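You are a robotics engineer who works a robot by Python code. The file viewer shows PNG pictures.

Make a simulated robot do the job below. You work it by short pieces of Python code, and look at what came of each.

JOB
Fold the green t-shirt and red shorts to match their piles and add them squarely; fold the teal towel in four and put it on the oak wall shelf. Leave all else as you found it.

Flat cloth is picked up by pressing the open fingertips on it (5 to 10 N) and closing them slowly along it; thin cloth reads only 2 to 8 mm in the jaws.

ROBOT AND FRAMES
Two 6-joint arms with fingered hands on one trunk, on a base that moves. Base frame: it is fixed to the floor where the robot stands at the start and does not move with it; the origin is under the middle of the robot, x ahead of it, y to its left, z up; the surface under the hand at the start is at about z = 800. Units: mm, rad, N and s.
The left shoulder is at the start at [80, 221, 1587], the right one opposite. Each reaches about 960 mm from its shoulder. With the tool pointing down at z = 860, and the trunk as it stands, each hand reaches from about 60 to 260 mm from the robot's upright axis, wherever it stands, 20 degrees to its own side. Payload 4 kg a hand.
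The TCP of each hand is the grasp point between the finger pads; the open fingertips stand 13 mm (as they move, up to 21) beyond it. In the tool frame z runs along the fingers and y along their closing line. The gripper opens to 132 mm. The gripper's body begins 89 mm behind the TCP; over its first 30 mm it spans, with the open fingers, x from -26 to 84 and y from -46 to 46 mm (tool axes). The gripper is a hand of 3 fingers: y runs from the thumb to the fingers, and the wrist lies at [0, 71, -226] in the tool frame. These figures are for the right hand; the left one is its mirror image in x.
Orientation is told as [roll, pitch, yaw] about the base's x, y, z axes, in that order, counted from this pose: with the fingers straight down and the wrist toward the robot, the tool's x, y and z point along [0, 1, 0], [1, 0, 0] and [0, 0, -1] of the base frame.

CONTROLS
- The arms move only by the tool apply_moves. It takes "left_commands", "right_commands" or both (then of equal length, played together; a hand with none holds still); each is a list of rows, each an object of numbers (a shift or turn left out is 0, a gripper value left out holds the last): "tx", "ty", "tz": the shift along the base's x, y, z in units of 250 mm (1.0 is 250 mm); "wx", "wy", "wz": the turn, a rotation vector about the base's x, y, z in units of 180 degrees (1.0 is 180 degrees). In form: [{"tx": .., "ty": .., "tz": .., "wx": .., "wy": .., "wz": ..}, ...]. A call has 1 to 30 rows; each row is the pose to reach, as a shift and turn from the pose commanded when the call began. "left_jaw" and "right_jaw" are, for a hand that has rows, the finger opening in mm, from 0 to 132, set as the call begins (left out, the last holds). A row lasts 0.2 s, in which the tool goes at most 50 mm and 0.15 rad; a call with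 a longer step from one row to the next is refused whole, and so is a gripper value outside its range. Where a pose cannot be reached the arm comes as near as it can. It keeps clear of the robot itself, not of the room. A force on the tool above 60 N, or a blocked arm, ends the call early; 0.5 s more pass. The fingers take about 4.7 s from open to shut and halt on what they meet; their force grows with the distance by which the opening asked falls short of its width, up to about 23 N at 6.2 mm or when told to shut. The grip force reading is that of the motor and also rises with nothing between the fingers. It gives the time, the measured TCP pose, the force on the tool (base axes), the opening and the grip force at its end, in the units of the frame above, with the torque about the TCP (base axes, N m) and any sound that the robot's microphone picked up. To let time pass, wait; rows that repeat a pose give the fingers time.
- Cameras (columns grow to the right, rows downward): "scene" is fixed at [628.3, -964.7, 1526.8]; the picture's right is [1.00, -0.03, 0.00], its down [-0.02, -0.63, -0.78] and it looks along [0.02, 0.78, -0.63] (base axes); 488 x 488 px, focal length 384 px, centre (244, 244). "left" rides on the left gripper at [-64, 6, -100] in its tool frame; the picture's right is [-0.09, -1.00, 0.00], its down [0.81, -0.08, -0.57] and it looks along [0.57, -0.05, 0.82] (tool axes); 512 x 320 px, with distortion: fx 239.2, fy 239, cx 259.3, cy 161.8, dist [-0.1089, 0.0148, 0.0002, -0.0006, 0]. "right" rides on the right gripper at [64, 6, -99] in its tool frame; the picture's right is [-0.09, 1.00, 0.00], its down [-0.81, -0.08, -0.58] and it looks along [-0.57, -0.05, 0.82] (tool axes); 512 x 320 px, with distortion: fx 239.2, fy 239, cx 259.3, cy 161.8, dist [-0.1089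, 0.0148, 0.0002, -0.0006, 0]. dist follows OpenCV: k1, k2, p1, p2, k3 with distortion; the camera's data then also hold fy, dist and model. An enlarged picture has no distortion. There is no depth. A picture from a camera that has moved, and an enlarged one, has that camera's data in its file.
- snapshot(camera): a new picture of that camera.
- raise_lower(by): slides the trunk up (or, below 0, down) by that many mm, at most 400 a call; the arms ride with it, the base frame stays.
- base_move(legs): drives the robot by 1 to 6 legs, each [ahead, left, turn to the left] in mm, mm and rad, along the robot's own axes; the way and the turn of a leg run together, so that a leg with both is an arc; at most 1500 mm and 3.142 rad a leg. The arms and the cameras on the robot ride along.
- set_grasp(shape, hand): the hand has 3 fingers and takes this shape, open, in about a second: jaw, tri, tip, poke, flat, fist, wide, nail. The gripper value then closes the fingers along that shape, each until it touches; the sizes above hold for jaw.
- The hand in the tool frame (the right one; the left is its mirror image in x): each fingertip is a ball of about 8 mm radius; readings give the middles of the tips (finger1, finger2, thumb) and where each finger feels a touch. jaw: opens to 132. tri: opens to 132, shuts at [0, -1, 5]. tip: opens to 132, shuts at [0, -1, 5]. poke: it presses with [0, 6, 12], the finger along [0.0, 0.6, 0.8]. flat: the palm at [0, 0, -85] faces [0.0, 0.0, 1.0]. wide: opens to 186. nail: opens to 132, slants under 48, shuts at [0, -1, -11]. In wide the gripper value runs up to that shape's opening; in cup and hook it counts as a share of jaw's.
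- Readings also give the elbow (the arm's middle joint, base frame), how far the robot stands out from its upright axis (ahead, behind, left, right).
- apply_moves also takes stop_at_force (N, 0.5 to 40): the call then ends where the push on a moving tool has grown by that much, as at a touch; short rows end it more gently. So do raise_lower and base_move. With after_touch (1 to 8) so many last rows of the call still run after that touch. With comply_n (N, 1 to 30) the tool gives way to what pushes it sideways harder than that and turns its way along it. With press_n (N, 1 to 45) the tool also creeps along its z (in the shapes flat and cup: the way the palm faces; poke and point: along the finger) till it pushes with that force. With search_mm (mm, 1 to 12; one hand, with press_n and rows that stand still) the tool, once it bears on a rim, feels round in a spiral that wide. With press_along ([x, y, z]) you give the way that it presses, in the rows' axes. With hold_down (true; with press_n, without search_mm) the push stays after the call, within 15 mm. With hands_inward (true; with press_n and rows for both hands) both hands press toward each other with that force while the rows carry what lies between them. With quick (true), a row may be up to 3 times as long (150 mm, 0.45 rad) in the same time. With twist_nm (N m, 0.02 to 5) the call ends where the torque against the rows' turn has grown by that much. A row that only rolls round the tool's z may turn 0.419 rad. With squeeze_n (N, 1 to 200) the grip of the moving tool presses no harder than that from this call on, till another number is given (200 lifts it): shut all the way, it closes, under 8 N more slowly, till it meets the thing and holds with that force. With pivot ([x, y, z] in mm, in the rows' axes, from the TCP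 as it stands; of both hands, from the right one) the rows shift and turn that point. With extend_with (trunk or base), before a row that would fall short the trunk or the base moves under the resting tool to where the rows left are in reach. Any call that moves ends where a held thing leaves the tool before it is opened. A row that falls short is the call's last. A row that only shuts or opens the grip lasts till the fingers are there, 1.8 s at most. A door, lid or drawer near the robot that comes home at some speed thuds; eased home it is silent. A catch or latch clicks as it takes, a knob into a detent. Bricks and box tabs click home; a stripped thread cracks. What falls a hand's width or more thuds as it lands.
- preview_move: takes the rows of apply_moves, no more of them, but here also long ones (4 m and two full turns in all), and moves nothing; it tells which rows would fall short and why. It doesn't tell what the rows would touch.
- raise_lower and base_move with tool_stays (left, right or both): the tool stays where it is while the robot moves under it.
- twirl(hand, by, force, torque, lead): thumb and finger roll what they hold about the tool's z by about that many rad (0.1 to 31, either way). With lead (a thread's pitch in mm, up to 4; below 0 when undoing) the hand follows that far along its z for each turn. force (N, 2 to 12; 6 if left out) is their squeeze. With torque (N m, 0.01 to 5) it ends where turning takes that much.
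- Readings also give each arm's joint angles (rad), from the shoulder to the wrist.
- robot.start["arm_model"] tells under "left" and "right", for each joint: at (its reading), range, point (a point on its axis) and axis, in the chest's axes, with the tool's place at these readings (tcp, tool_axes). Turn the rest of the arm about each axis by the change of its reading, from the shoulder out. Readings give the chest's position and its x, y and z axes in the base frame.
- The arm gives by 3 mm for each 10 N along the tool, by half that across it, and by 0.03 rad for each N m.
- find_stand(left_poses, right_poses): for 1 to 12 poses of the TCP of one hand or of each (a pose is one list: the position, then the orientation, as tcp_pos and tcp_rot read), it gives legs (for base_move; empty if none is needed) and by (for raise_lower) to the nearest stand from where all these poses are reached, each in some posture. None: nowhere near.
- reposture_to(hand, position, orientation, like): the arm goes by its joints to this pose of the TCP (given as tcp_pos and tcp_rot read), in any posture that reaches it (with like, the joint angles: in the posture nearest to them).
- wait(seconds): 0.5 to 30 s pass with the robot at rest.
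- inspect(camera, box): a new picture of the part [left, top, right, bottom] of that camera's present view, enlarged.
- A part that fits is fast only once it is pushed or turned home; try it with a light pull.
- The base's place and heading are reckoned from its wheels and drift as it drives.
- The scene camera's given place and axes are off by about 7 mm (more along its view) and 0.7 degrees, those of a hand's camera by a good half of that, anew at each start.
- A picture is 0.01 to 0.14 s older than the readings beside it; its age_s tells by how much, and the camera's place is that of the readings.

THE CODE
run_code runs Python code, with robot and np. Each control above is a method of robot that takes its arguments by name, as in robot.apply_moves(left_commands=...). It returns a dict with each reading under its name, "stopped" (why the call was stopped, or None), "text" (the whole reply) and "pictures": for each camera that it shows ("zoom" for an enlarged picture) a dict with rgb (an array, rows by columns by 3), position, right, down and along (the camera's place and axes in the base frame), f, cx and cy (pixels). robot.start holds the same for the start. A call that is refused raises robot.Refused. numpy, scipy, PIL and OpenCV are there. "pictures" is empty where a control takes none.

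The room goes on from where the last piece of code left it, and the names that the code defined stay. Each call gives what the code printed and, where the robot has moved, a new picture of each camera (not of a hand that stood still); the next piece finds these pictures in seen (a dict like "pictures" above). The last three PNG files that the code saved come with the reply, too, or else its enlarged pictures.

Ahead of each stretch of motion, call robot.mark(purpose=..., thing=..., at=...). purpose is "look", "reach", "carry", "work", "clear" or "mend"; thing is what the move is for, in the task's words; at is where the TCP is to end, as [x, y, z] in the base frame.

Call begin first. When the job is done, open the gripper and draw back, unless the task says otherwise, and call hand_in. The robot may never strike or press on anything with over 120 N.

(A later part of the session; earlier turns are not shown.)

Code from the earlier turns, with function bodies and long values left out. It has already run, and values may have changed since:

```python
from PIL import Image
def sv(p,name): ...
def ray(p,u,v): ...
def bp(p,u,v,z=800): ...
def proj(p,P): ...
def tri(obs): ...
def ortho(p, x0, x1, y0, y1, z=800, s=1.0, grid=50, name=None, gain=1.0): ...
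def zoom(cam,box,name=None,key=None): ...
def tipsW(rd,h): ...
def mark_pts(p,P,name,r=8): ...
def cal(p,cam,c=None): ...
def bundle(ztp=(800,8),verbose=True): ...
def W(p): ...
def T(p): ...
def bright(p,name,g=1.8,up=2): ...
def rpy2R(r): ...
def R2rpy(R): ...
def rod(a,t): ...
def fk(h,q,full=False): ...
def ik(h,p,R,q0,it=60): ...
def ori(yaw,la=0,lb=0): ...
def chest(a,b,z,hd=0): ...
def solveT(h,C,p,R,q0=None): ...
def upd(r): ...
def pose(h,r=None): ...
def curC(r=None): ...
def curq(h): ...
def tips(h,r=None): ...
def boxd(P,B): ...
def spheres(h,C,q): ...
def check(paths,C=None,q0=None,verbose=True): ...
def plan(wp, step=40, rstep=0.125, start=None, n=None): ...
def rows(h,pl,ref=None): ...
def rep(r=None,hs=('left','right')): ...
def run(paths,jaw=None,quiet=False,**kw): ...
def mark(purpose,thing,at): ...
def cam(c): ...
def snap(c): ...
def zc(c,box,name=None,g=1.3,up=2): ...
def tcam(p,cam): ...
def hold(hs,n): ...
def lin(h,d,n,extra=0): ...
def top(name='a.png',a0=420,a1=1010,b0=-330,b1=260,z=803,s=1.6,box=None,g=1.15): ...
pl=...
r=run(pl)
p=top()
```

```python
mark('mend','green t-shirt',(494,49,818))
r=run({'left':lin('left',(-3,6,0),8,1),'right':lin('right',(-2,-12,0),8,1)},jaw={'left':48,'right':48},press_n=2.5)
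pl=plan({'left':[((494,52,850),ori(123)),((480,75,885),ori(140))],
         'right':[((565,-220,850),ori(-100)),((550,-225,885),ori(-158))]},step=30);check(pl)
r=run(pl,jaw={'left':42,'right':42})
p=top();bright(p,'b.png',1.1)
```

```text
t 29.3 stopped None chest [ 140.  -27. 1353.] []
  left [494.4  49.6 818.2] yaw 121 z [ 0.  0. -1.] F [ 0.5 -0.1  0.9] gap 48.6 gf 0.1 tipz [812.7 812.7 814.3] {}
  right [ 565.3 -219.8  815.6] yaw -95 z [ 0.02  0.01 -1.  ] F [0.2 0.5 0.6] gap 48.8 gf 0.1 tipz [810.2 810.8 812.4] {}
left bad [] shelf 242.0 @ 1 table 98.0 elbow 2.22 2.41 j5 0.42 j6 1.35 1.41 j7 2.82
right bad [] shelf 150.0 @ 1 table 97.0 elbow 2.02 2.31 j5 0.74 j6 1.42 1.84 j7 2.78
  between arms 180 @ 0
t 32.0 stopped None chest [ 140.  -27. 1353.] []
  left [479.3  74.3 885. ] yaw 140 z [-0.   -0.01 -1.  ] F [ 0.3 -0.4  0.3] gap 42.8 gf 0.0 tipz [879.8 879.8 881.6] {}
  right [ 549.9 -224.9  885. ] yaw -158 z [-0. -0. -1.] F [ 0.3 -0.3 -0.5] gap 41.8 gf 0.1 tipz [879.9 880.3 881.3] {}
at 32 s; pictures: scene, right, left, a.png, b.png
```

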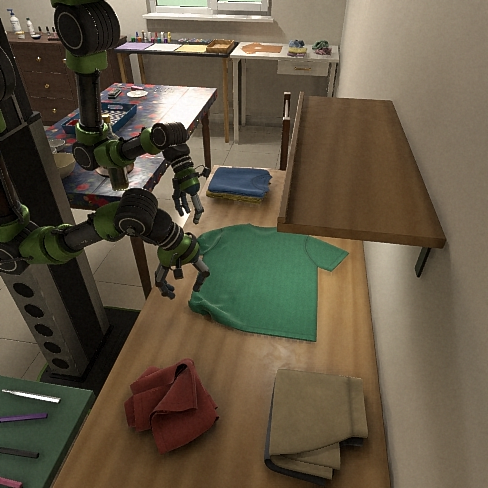

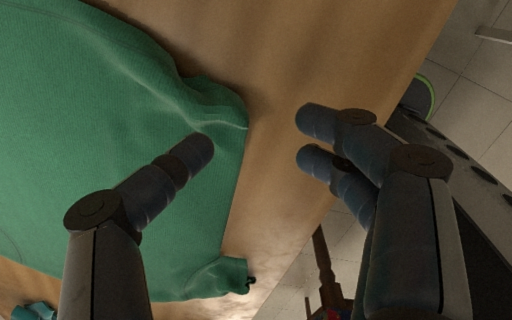

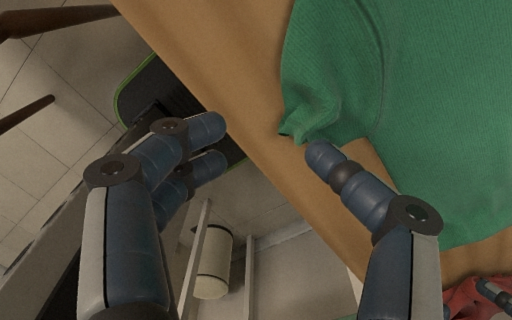

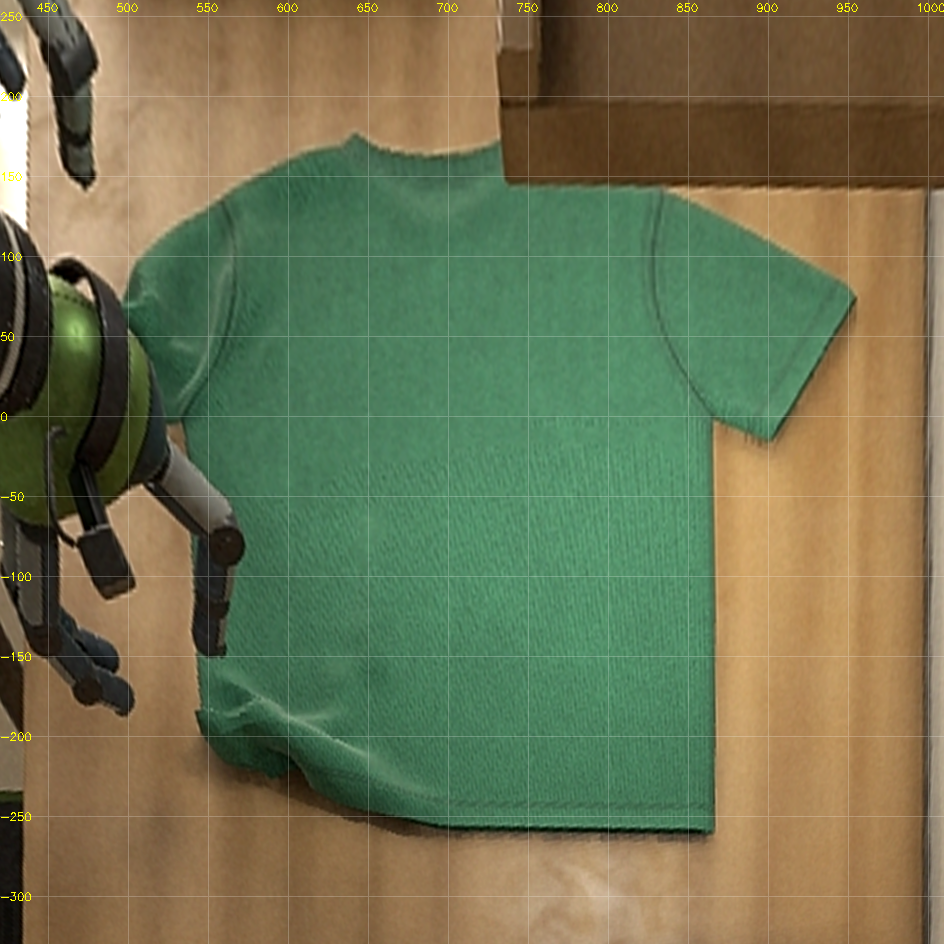

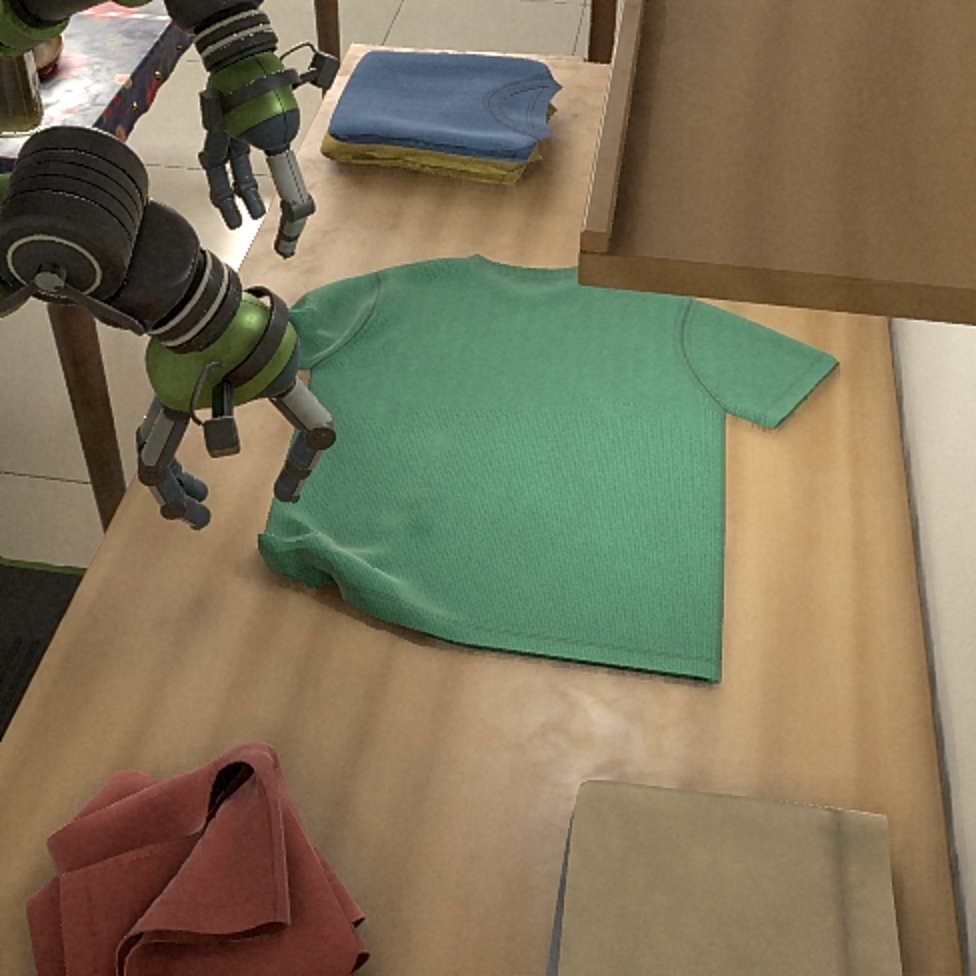

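```python
zl=zc('left',[240,0,432,160],'a.png',1.5);zr=zc('right',[110,30,290,190],'b.png',1.5)
L4=cam('left');R4=cam('right')
a=ortho(L4,420,640,-60,160,z=808,s=2.6,grid=20,gain=1.5);b=ortho(R4,480,700,-300,-80,z=808,s=2.6,grid=20,gain=1.5);Image.fromarray(np.hstack([a,b])).save('c.png')
```

```text
at 32 s; pictures: a.png, b.png, c.png
```

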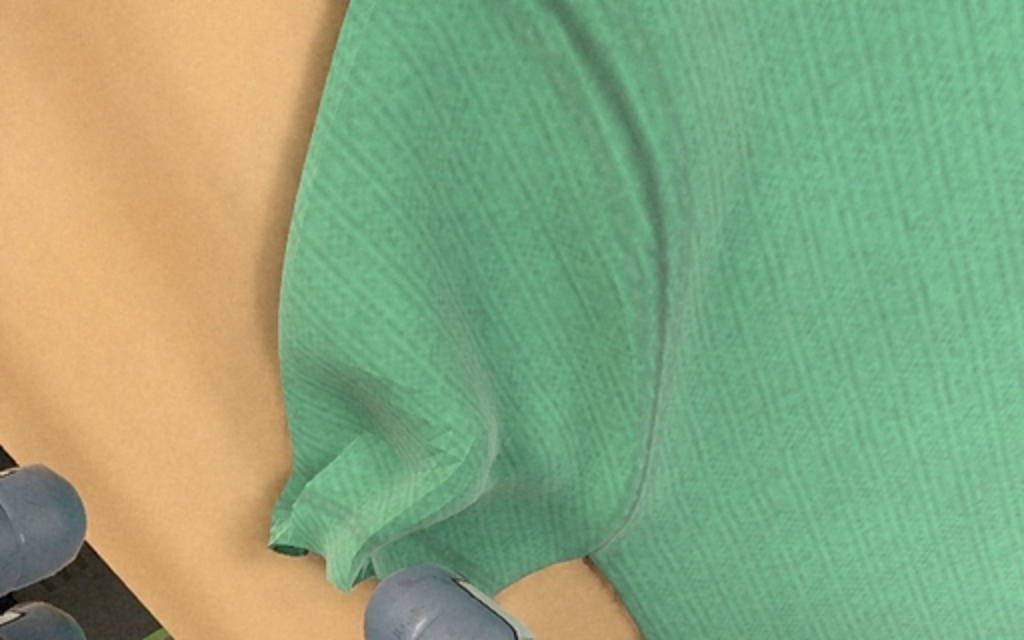

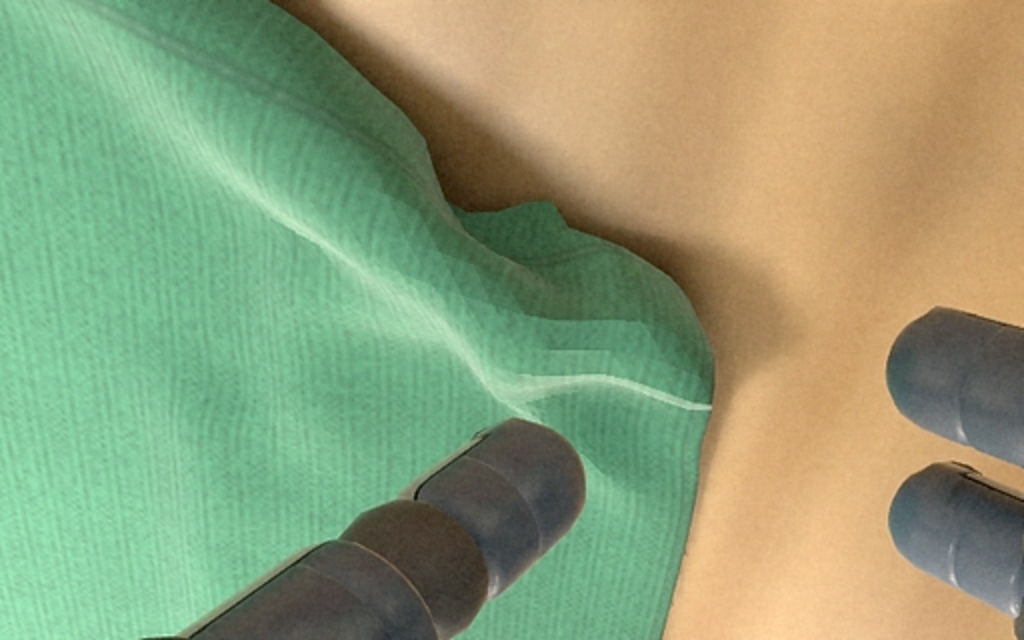

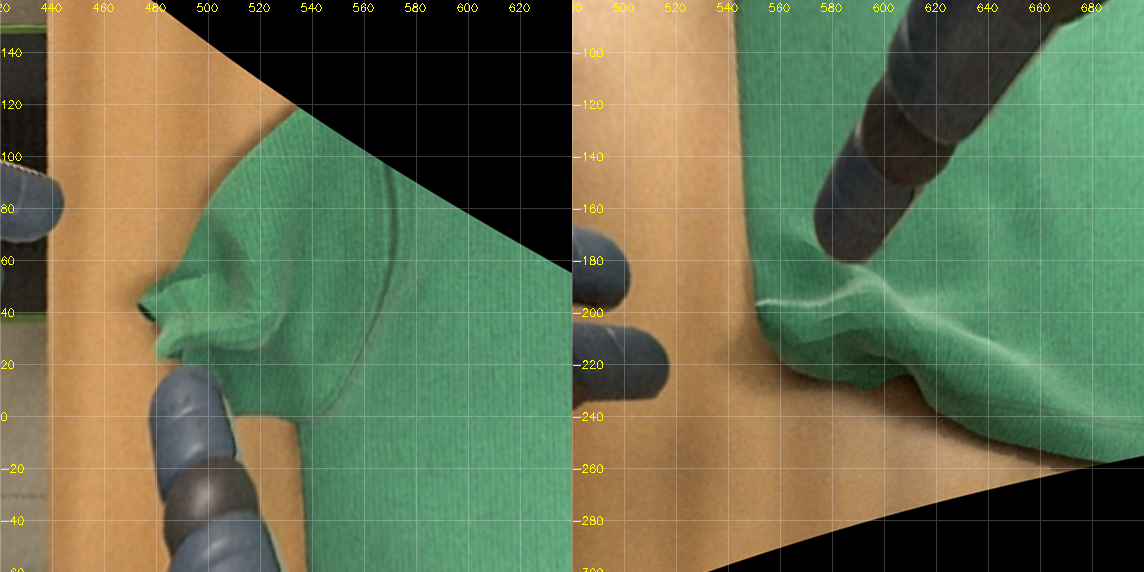

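```python
def dirv(yaw): return np.array([np.cos(np.radians(yaw)),np.sin(np.radians(yaw)),0])
cl=np.array([548,2,823])+14*dirv(139); cr=np.array([584,-150,823])+14*dirv(-106)
pl=plan({'left':[(cl+(-8,10,35),ori(139)),(cl,ori(139))],'right':[(cr+(-4,-8,35),ori(-112)),(cr,ori(-106))]},step=30);check(pl)
mark('mend','green t-shirt',cl)
r=run(pl,jaw={'left':12,'right':12})
r=run(hold(['left','right'],5),press_n=5)
r=run({'left':lin('left',43*dirv(139),16,2),'right':lin('right',48*dirv(-106),17,1)},jaw={'left':98,'right':108},press_n=5)
p=top();bright(p,'b.png',1.1)
```

```text
left bad [] shelf 220.0 @ 7 table 85.0 elbow 2.08 2.39 j5 0.24 j6 1.21 1.39 j7 2.9
right bad [] shelf 148.0 @ 7 table 85.0 elbow 1.98 2.3 j5 0.66 j6 1.44 1.66 j7 2.73
  between arms 80 @ 9
t 34.5 stopped None chest [ 140.  -27. 1353.] []
  left [537.1  11.2 823. ] yaw 139 z [-0.  0. -1.] F [0.3 0.2 0.6] gap 12.4 gf 0.2 tipz [818.2 817.5 819.8] {}
  right [ 580.2 -163.5  822.9] yaw -106 z [ 0. -0. -1.] F [-0.3  0.1  0.1] gap 11.6 gf 0.1 tipz [818.3 818.1 819.1] {}
t 36.1 stopped None chest [ 140.  -27. 1353.] []
  left [537.4  11.2 817.6] yaw 139 z [-0.  0. -1.] F [0.1 0.1 1.2] gap 12.4 gf 0.1 tipz [812.8 812.1 814.4] {}
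  right [ 580.6 -163.7  815.8] yaw -106 z [ 0.01 -0.   -1.  ] F [ 0.4 -0.7  5.1] gap 11.6 gf 0.1 tipz [811.2 811.  812. ] {}
t 40.3 stopped None chest [ 139.  -27. 1353.] []
  left [505.8  38.9 815.5] yaw 139 z [ 0.  0. -1.] F [ 1.8 -3.7  5. ] gap 53.2 gf 0.7 tipz [811.1 811.7 811.1] {}
  right [ 567.6 -209.3  813.5] yaw -106 z [ 0.01  0.   -1.  ] F [0.4 2.9 5. ] gap 107.4 gf 0.1 tipz [808.9 808.1 809.3] {'right_touch': [[6.7, 66.8, 12.7], None, None]}
at 40 s; pictures: scene, right, left, a.png, b.png
```

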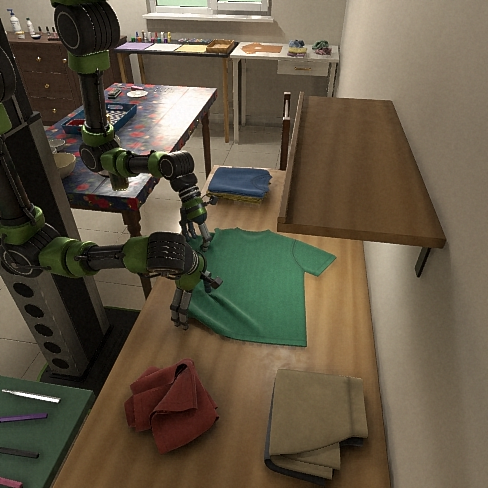

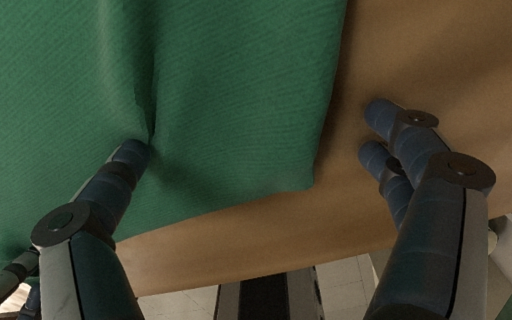

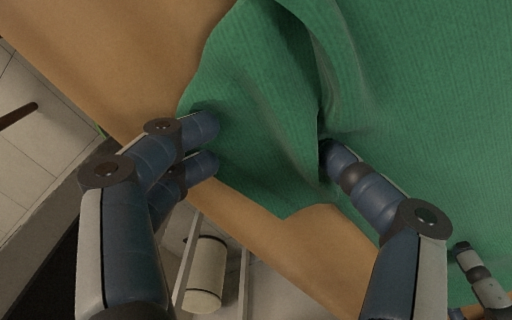

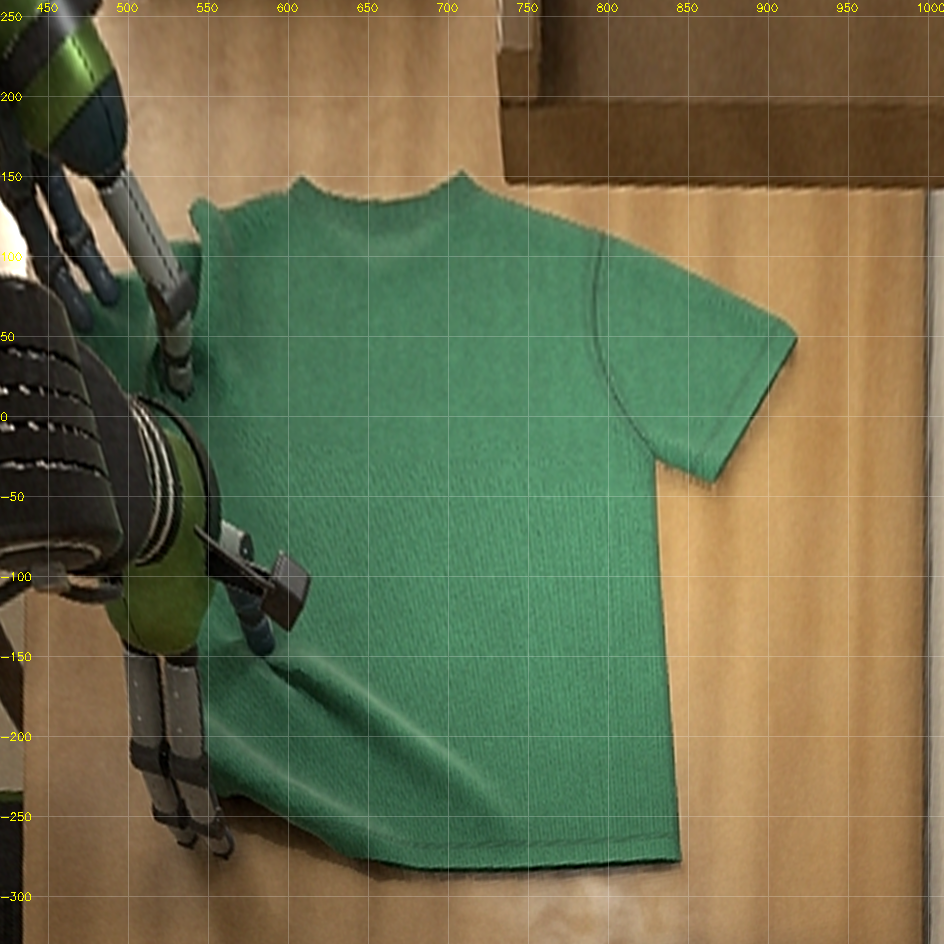

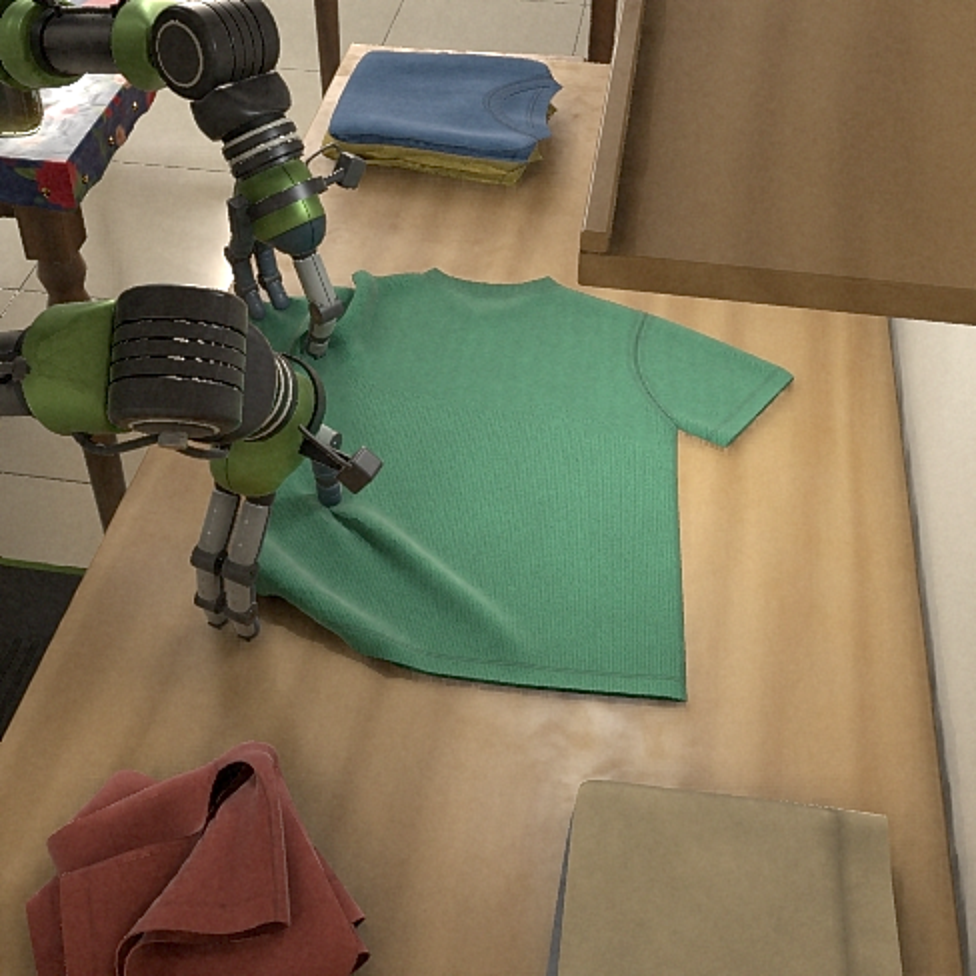

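```python
pl=plan({'left':[((506,39,850),ori(139)),((495,50,900),ori(139))],'right':[((567,-209,850),ori(-108)),((535,-215,900),ori(-150))]},step=30);check(pl)
mark('mend','green t-shirt',(495,50,900))
r=run(pl,jaw={'left':50,'right':60})
p=top(a0=400,b0=-350,b1=240);bright(p,'b.png',1.1)
```

```text
left bad [] shelf 240.0 @ 6 table 95.0 elbow 2.2 2.39 j5 0.19 j6 1.23 1.44 j7 2.89
right bad [] shelf 156.0 @ 1 table 94.0 elbow 2.03 2.37 j5 0.69 j6 1.5 1.73 j7 2.68
  between arms 155 @ 1
t 41.5 stopped stopped in row 4 (left hand): the held thing left the tool; the commanded pose is now the measured one chest [ 140.  -27. 1353.] []
  left [504.9  40.6 863.2] yaw 139 z [-0.  0. -1.] F [0.1 0.4 0.3] gap 49.6 gf 0.1 tipz [859.3 859.  859.3] {}
  right [ 564.7 -209.8  863.5] yaw -116 z [-0. -0. -1.] F [ 0.2  0.1 -0.5] gap 74.8 gf 0.0 tipz [858.  858.8 859.2] {}
at 42 s; pictures: scene, right, left, a.png, b.png
```

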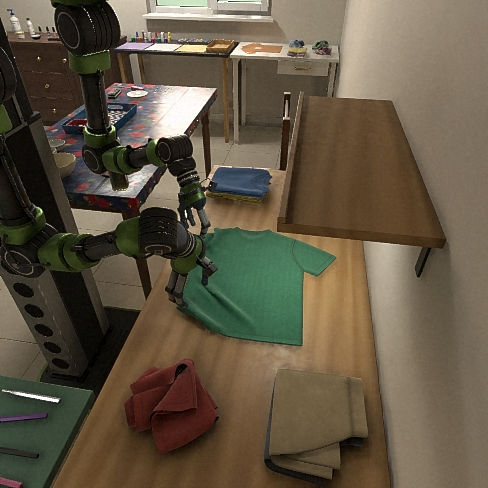

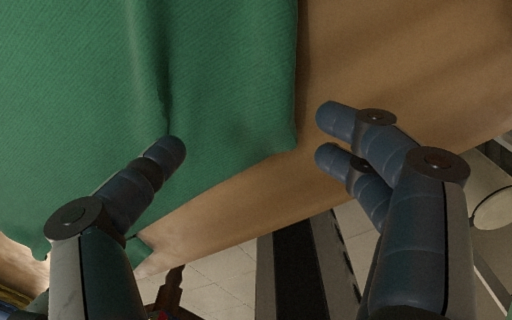

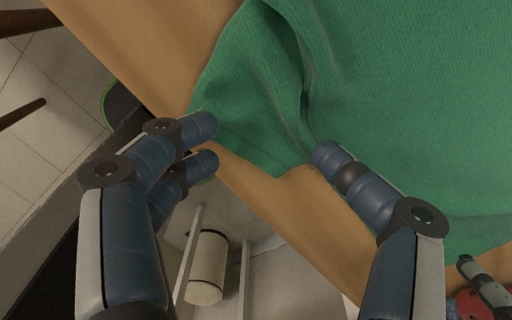

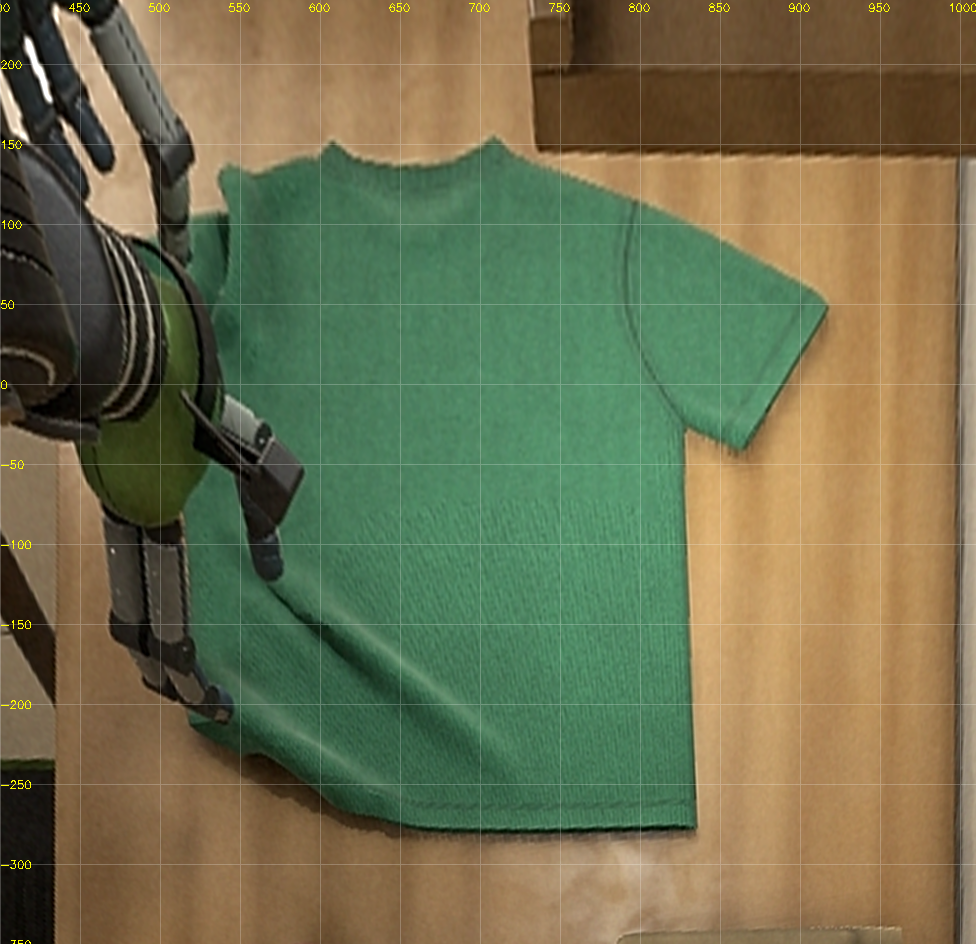

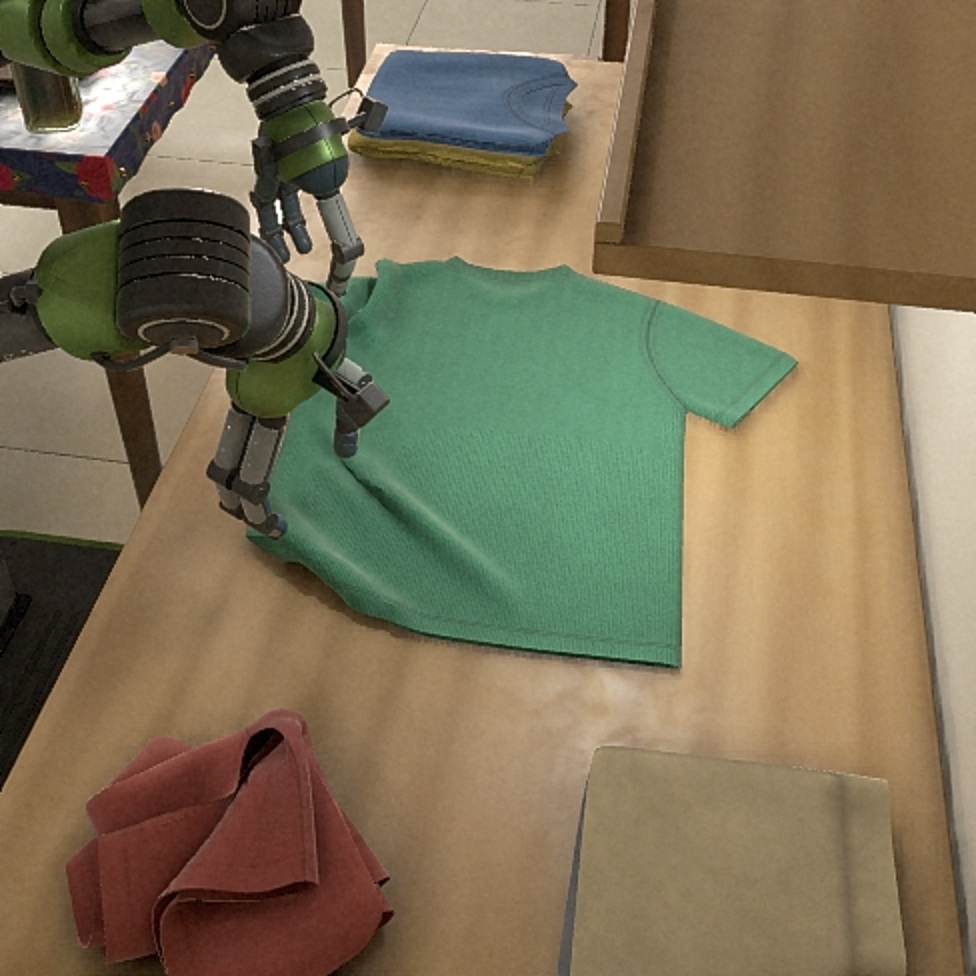

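```python
zl=zc('left',[150,0,390,200],'a.png',1.5);zr=zc('right',[130,0,350,220],'b.png',1.5)
L4=cam('left');R4=cam('right')
a=ortho(L4,400,620,-80,140,z=806,s=2.6,grid=20,gain=1.5);b=ortho(R4,460,680,-300,-80,z=806,s=2.6,grid=20,gain=1.5);Image.fromarray(np.hstack([a,b])).save('c.png')
```

```text
at 42 s; pictures: a.png, b.png, c.png
```

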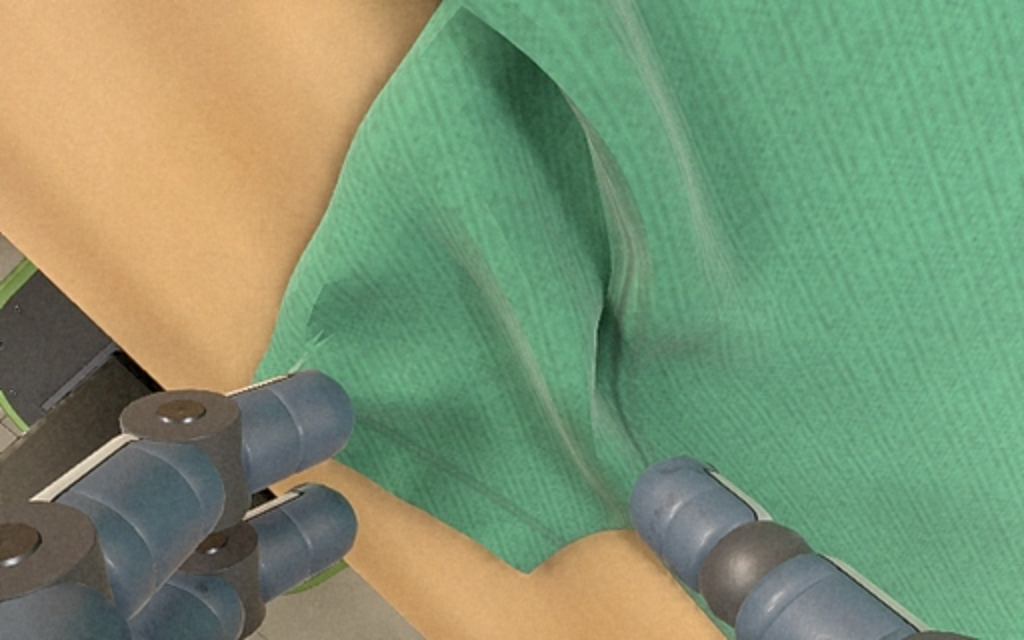

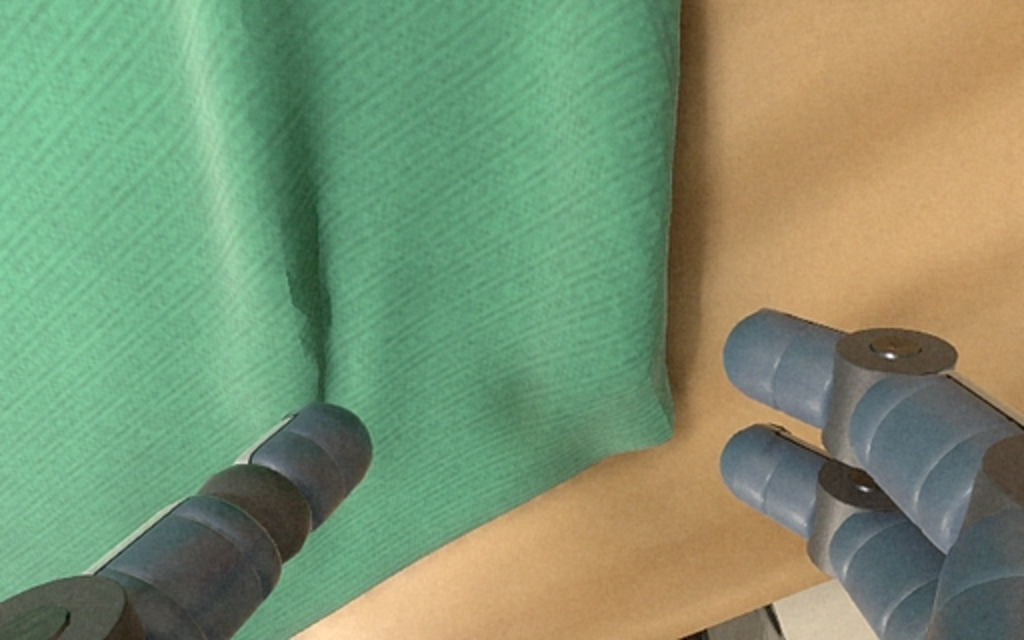

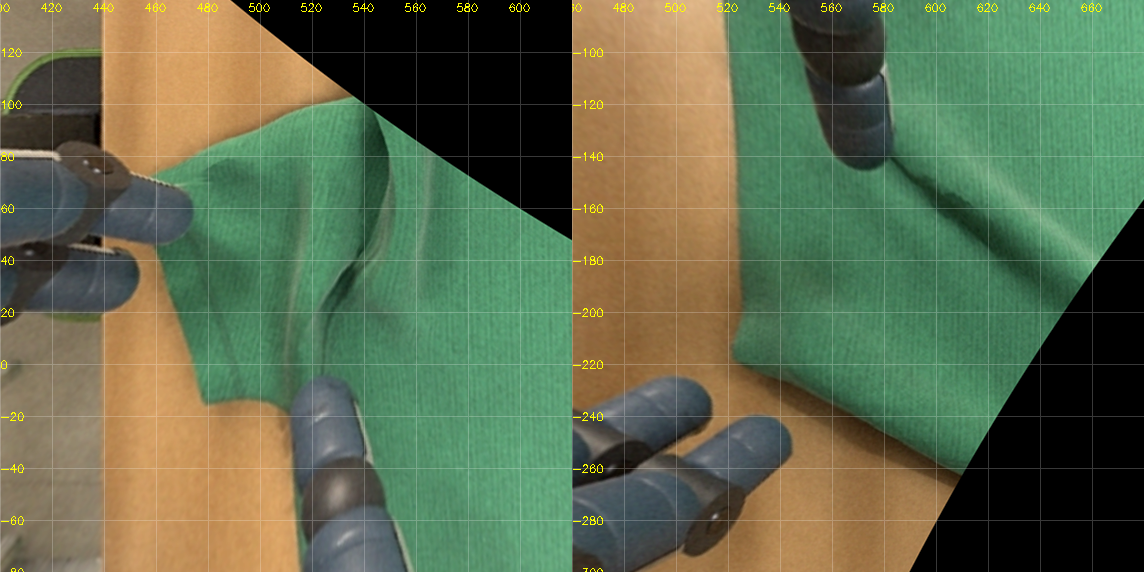

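```python
zc('scene',[170,275,251,356],'a.png',1.4);zc('scene',[175,205,256,286],'b.png',1.4);zc('left',[380,140,512,290],'c.png',1.5)
```

```text
at 42 s; pictures: a.png, b.png, c.png
```

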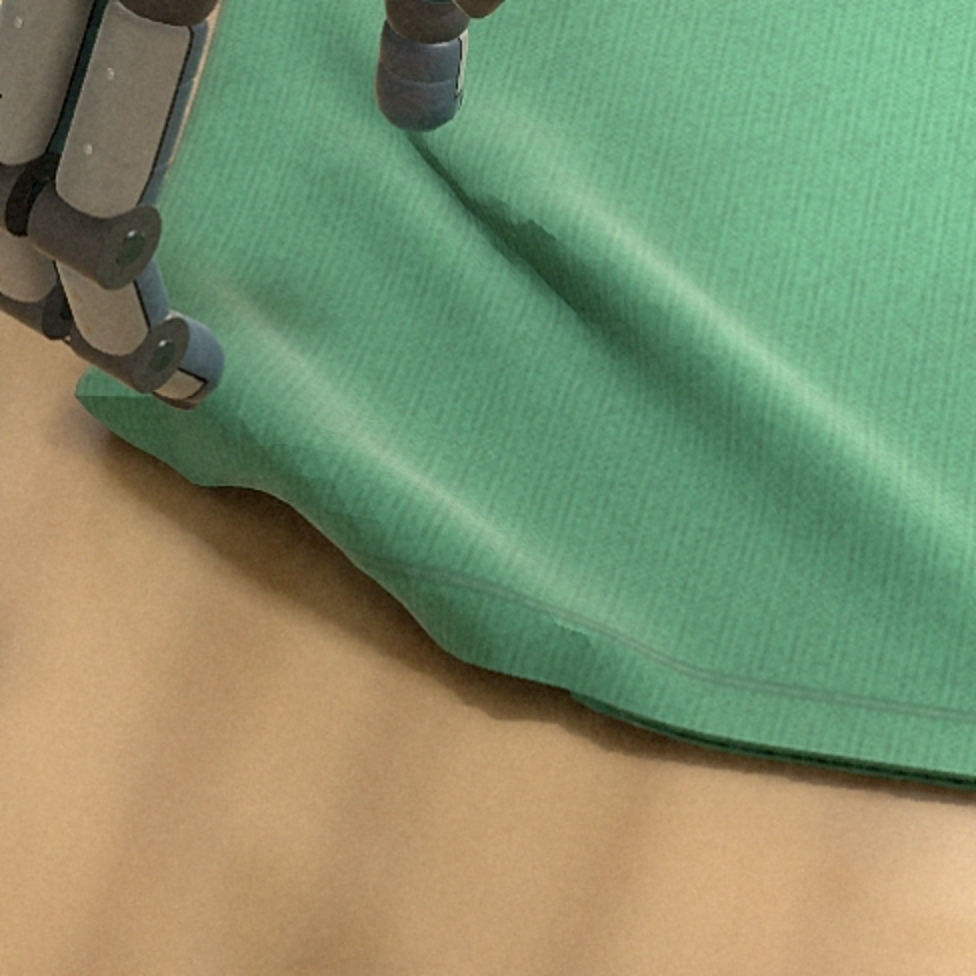

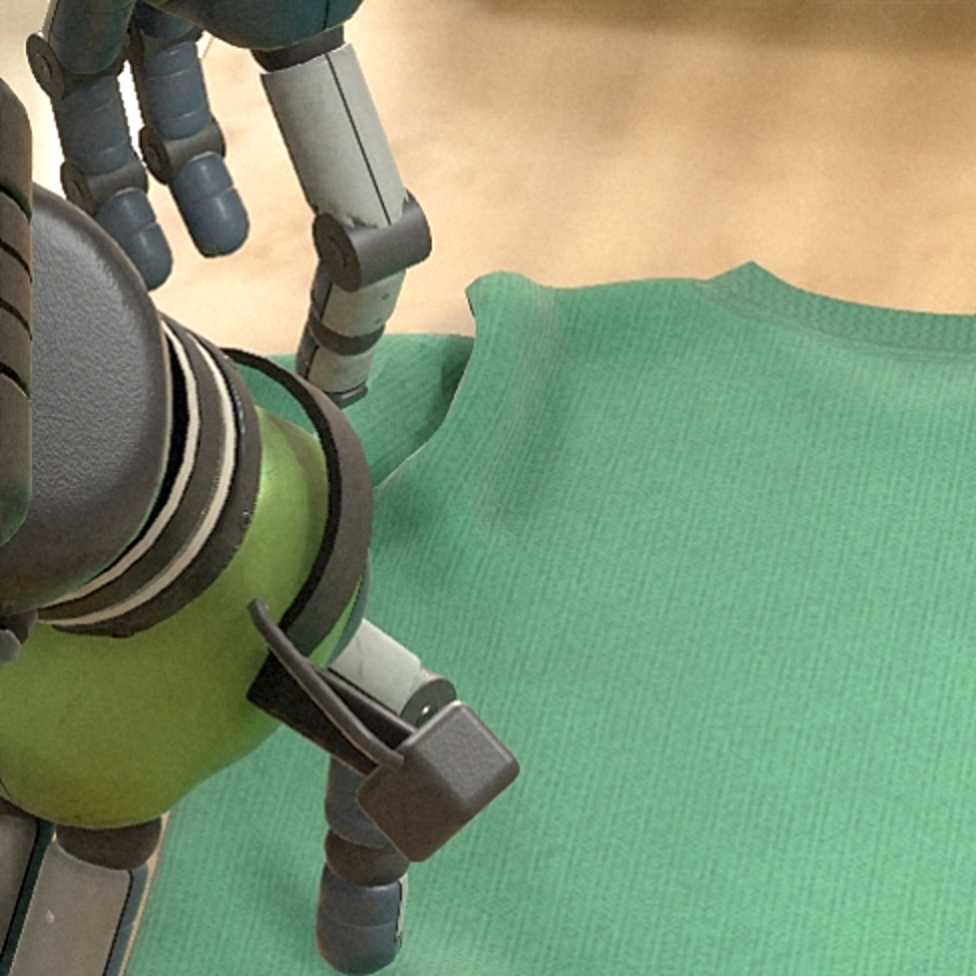

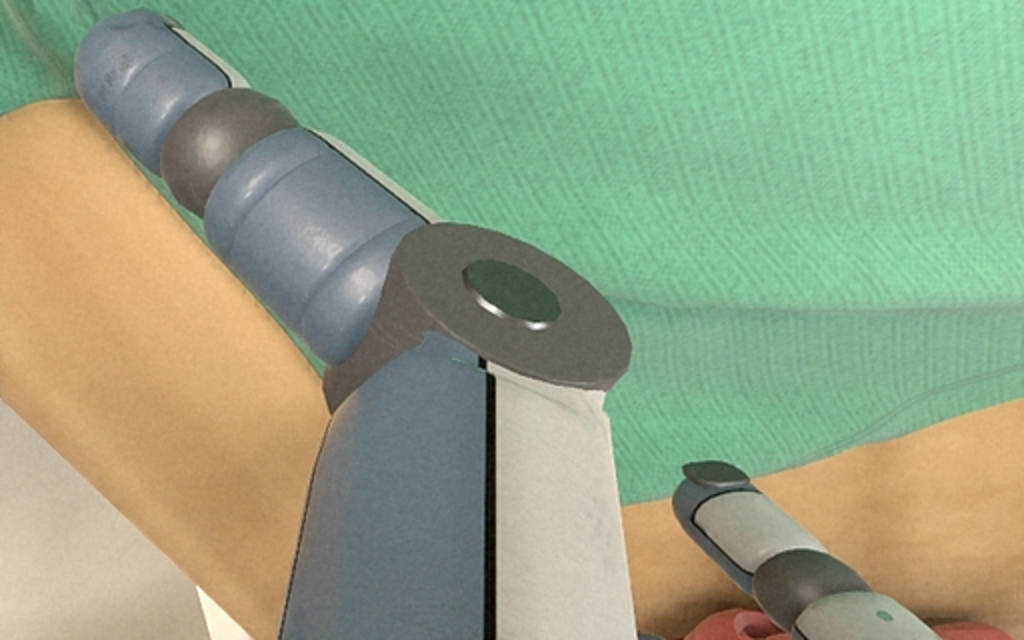

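```python
cl=np.array([497,63,820])+22.5*dirv(138); cr=np.array([552,-160,820])+22.5*dirv(-160)
pl=plan({'left':[(cl+(6,-8,32),ori(138)),(cl,ori(138))],'right':[(cr+(8,-8,35),ori(-150)),(cr,ori(-160))]},step=30);check(pl)
mark('reach','green t-shirt',cl)
r=run(pl,jaw={'left':28,'right':28})
r=run(hold(['left','right'],6),press_n=6)
```

```text
left bad [] shelf 244.0 @ 0 table 82.0 elbow 2.24 2.31 j5 0.28 j6 1.19 1.33 j7 2.87
right bad [] shelf 168.0 @ 0 table 82.0 elbow 2.15 2.25 j5 0.62 j6 1.16 1.65 j7 3.0
  between arms 151 @ 7
t 44.8 stopped None chest [ 139.  -27. 1353.] []
  left [480.7  77.3 820.5] yaw 138 z [ 0.  0. -1.] F [0.1 0.2 1.2] gap 27.2 gf 0.1 tipz [815.  816.2 817.4] {}
  right [ 530.4 -167.8  820. ] yaw -160 z [-0.  0. -1.] F [ 0.2 -0.2 -0.1] gap 27.8 gf 0.1 tipz [814.9 815.3 815.5] {}
t 46.5 stopped None chest [ 139.  -27. 1353.] []
  left [481.1  77.  815.2] yaw 138 z [ 0. -0. -1.] F [0.3 0.7 5.6] gap 28.2 gf 0.1 tipz [809.6 810.8 811. ] {}
  right [ 531.1 -167.6  814.5] yaw -160 z [ 0.01  0.   -1.  ] F [0.7 0.2 6.6] gap 28.0 gf 0.1 tipz [809.2 809.6 810.9] {}
at 47 s; pictures: scene, right, left
```

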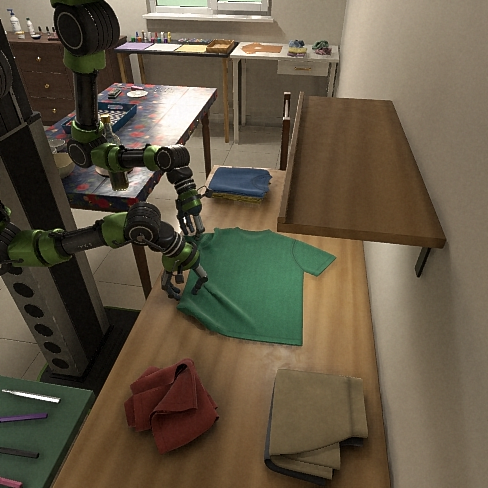

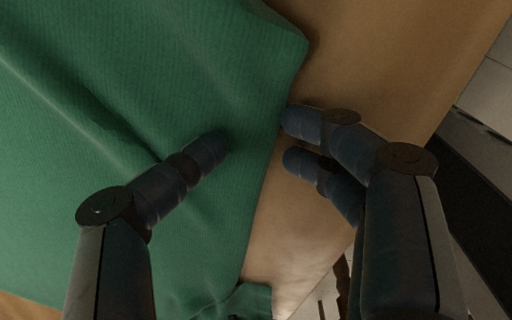

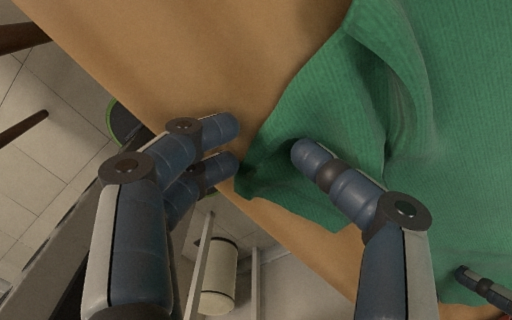

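```python
mark('work','green t-shirt',pose('left')[0])
r=run(hold(['left','right'],8),jaw={'left':0,'right':0},press_n=6)
print(r['left_fingertips'],r['right_fingertips'])
zc('left',[190,70,350,220],'a.png',1.6);zc('right',[180,60,340,220],'b.png',1.6)
```

```text
t 49.9 stopped None chest [ 139.  -27. 1353.] []
  left [481.1  77.1 815.1] yaw 138 z [ 0. -0. -1.] F [1.2 0.5 6. ] gap 0.0 gf 22.9 tipz [809.4 809.8 811.3] {}
  right [ 531.1 -167.4  814.5] yaw -160 z [ 0.  0. -1.] F [1.1 0.  5.5] gap 0.0 gf 23.2 tipz [809.9 809.4 811. ] {}
[[-12.7, 2.9, 5.7], [12.2, 3.1, 5.3], [0.1, -7.6, 3.8]] [[11.8, 4.6, 4.6], [-12.2, 2.8, 5.1], [0.4, -7.8, 3.5]]
at 50 s; pictures: scene, right, left, a.png, b.png
```

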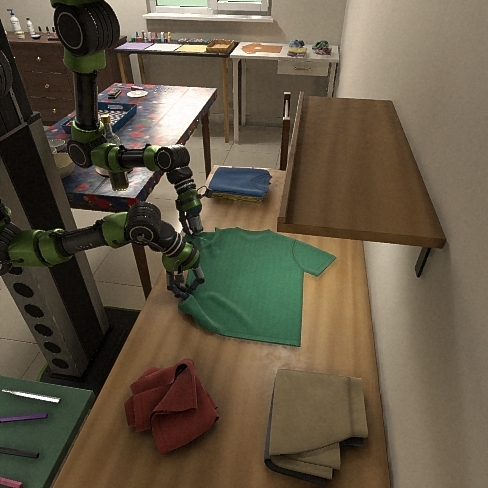

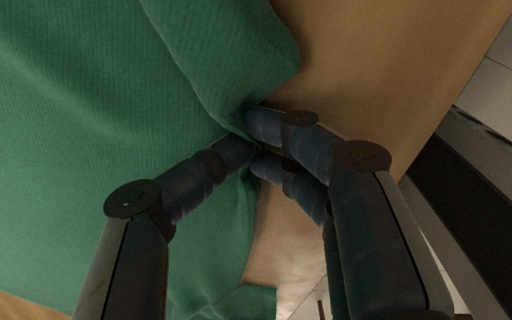

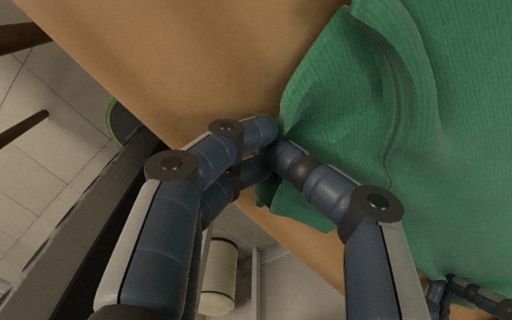

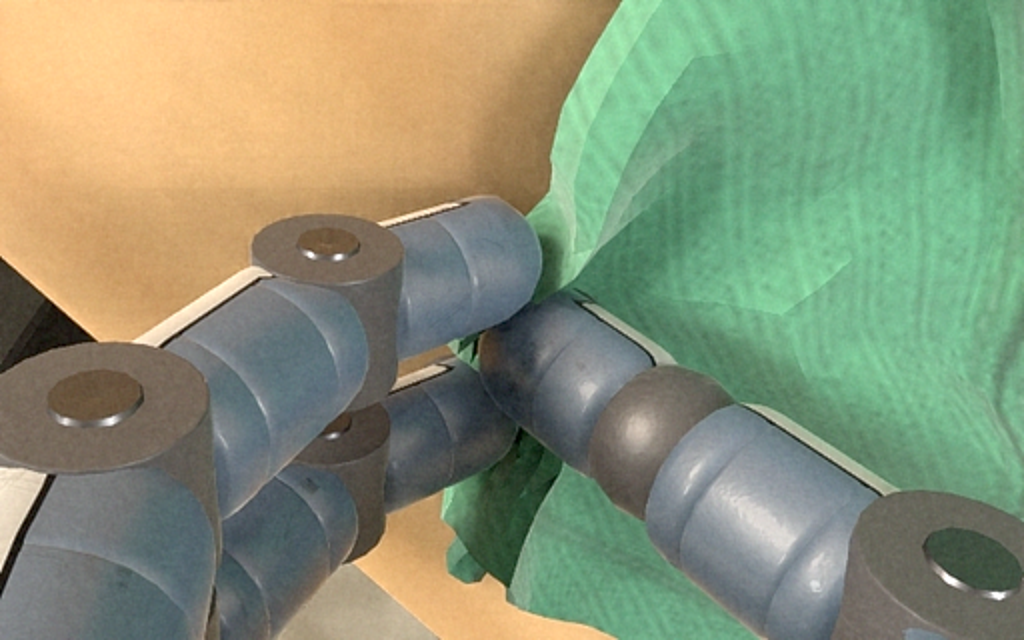

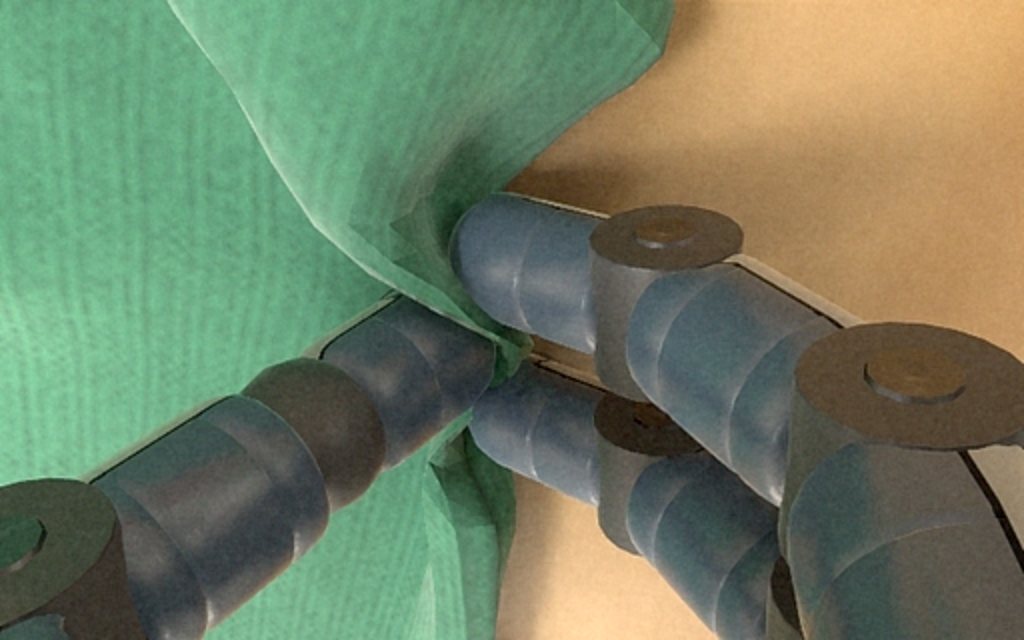

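```python
pl=plan({'left':[((483,78,850),ori(138,-2)),((505,78,895),ori(136,-10))],
         'right':[((531,-168,842),ori(-159,-2)),((545,-170,872),ori(-156,-10))]},step=15);check(pl)
mark('work','green t-shirt',(505,78,895))
r=run(pl)
zc('scene',[160,200,320,360],'a.png',1.2)
```

```text
left bad [] shelf 195.0 @ 6 table 86.0 elbow 2.25 2.31 j5 0.37 j6 1.21 1.66 j7 2.78
right bad [] shelf 172.0 @ 6 table 84.0 elbow 2.19 2.23 j5 0.19 j6 1.18 1.55 j7 3.0
  between arms 150 @ 0
t 51.9 stopped None chest [ 140.  -27. 1353.] []
  left [504.5  78.8 892.7] yaw 136 z [-0.18  0.01 -0.98] F [ 0.6 -0.4  0.6] gap 0.0 gf 22.8 tipz [886.  889.3 888. ] {}
  right [ 544.  -170.6  869.4] yaw -156 z [-0.18 -0.   -0.98] F [-0.4  0.5  0.2] gap 0.0 gf 23.2 tipz [864.8 865.7 864.4] {}
at 52 s; pictures: scene, right, left, a.png
```

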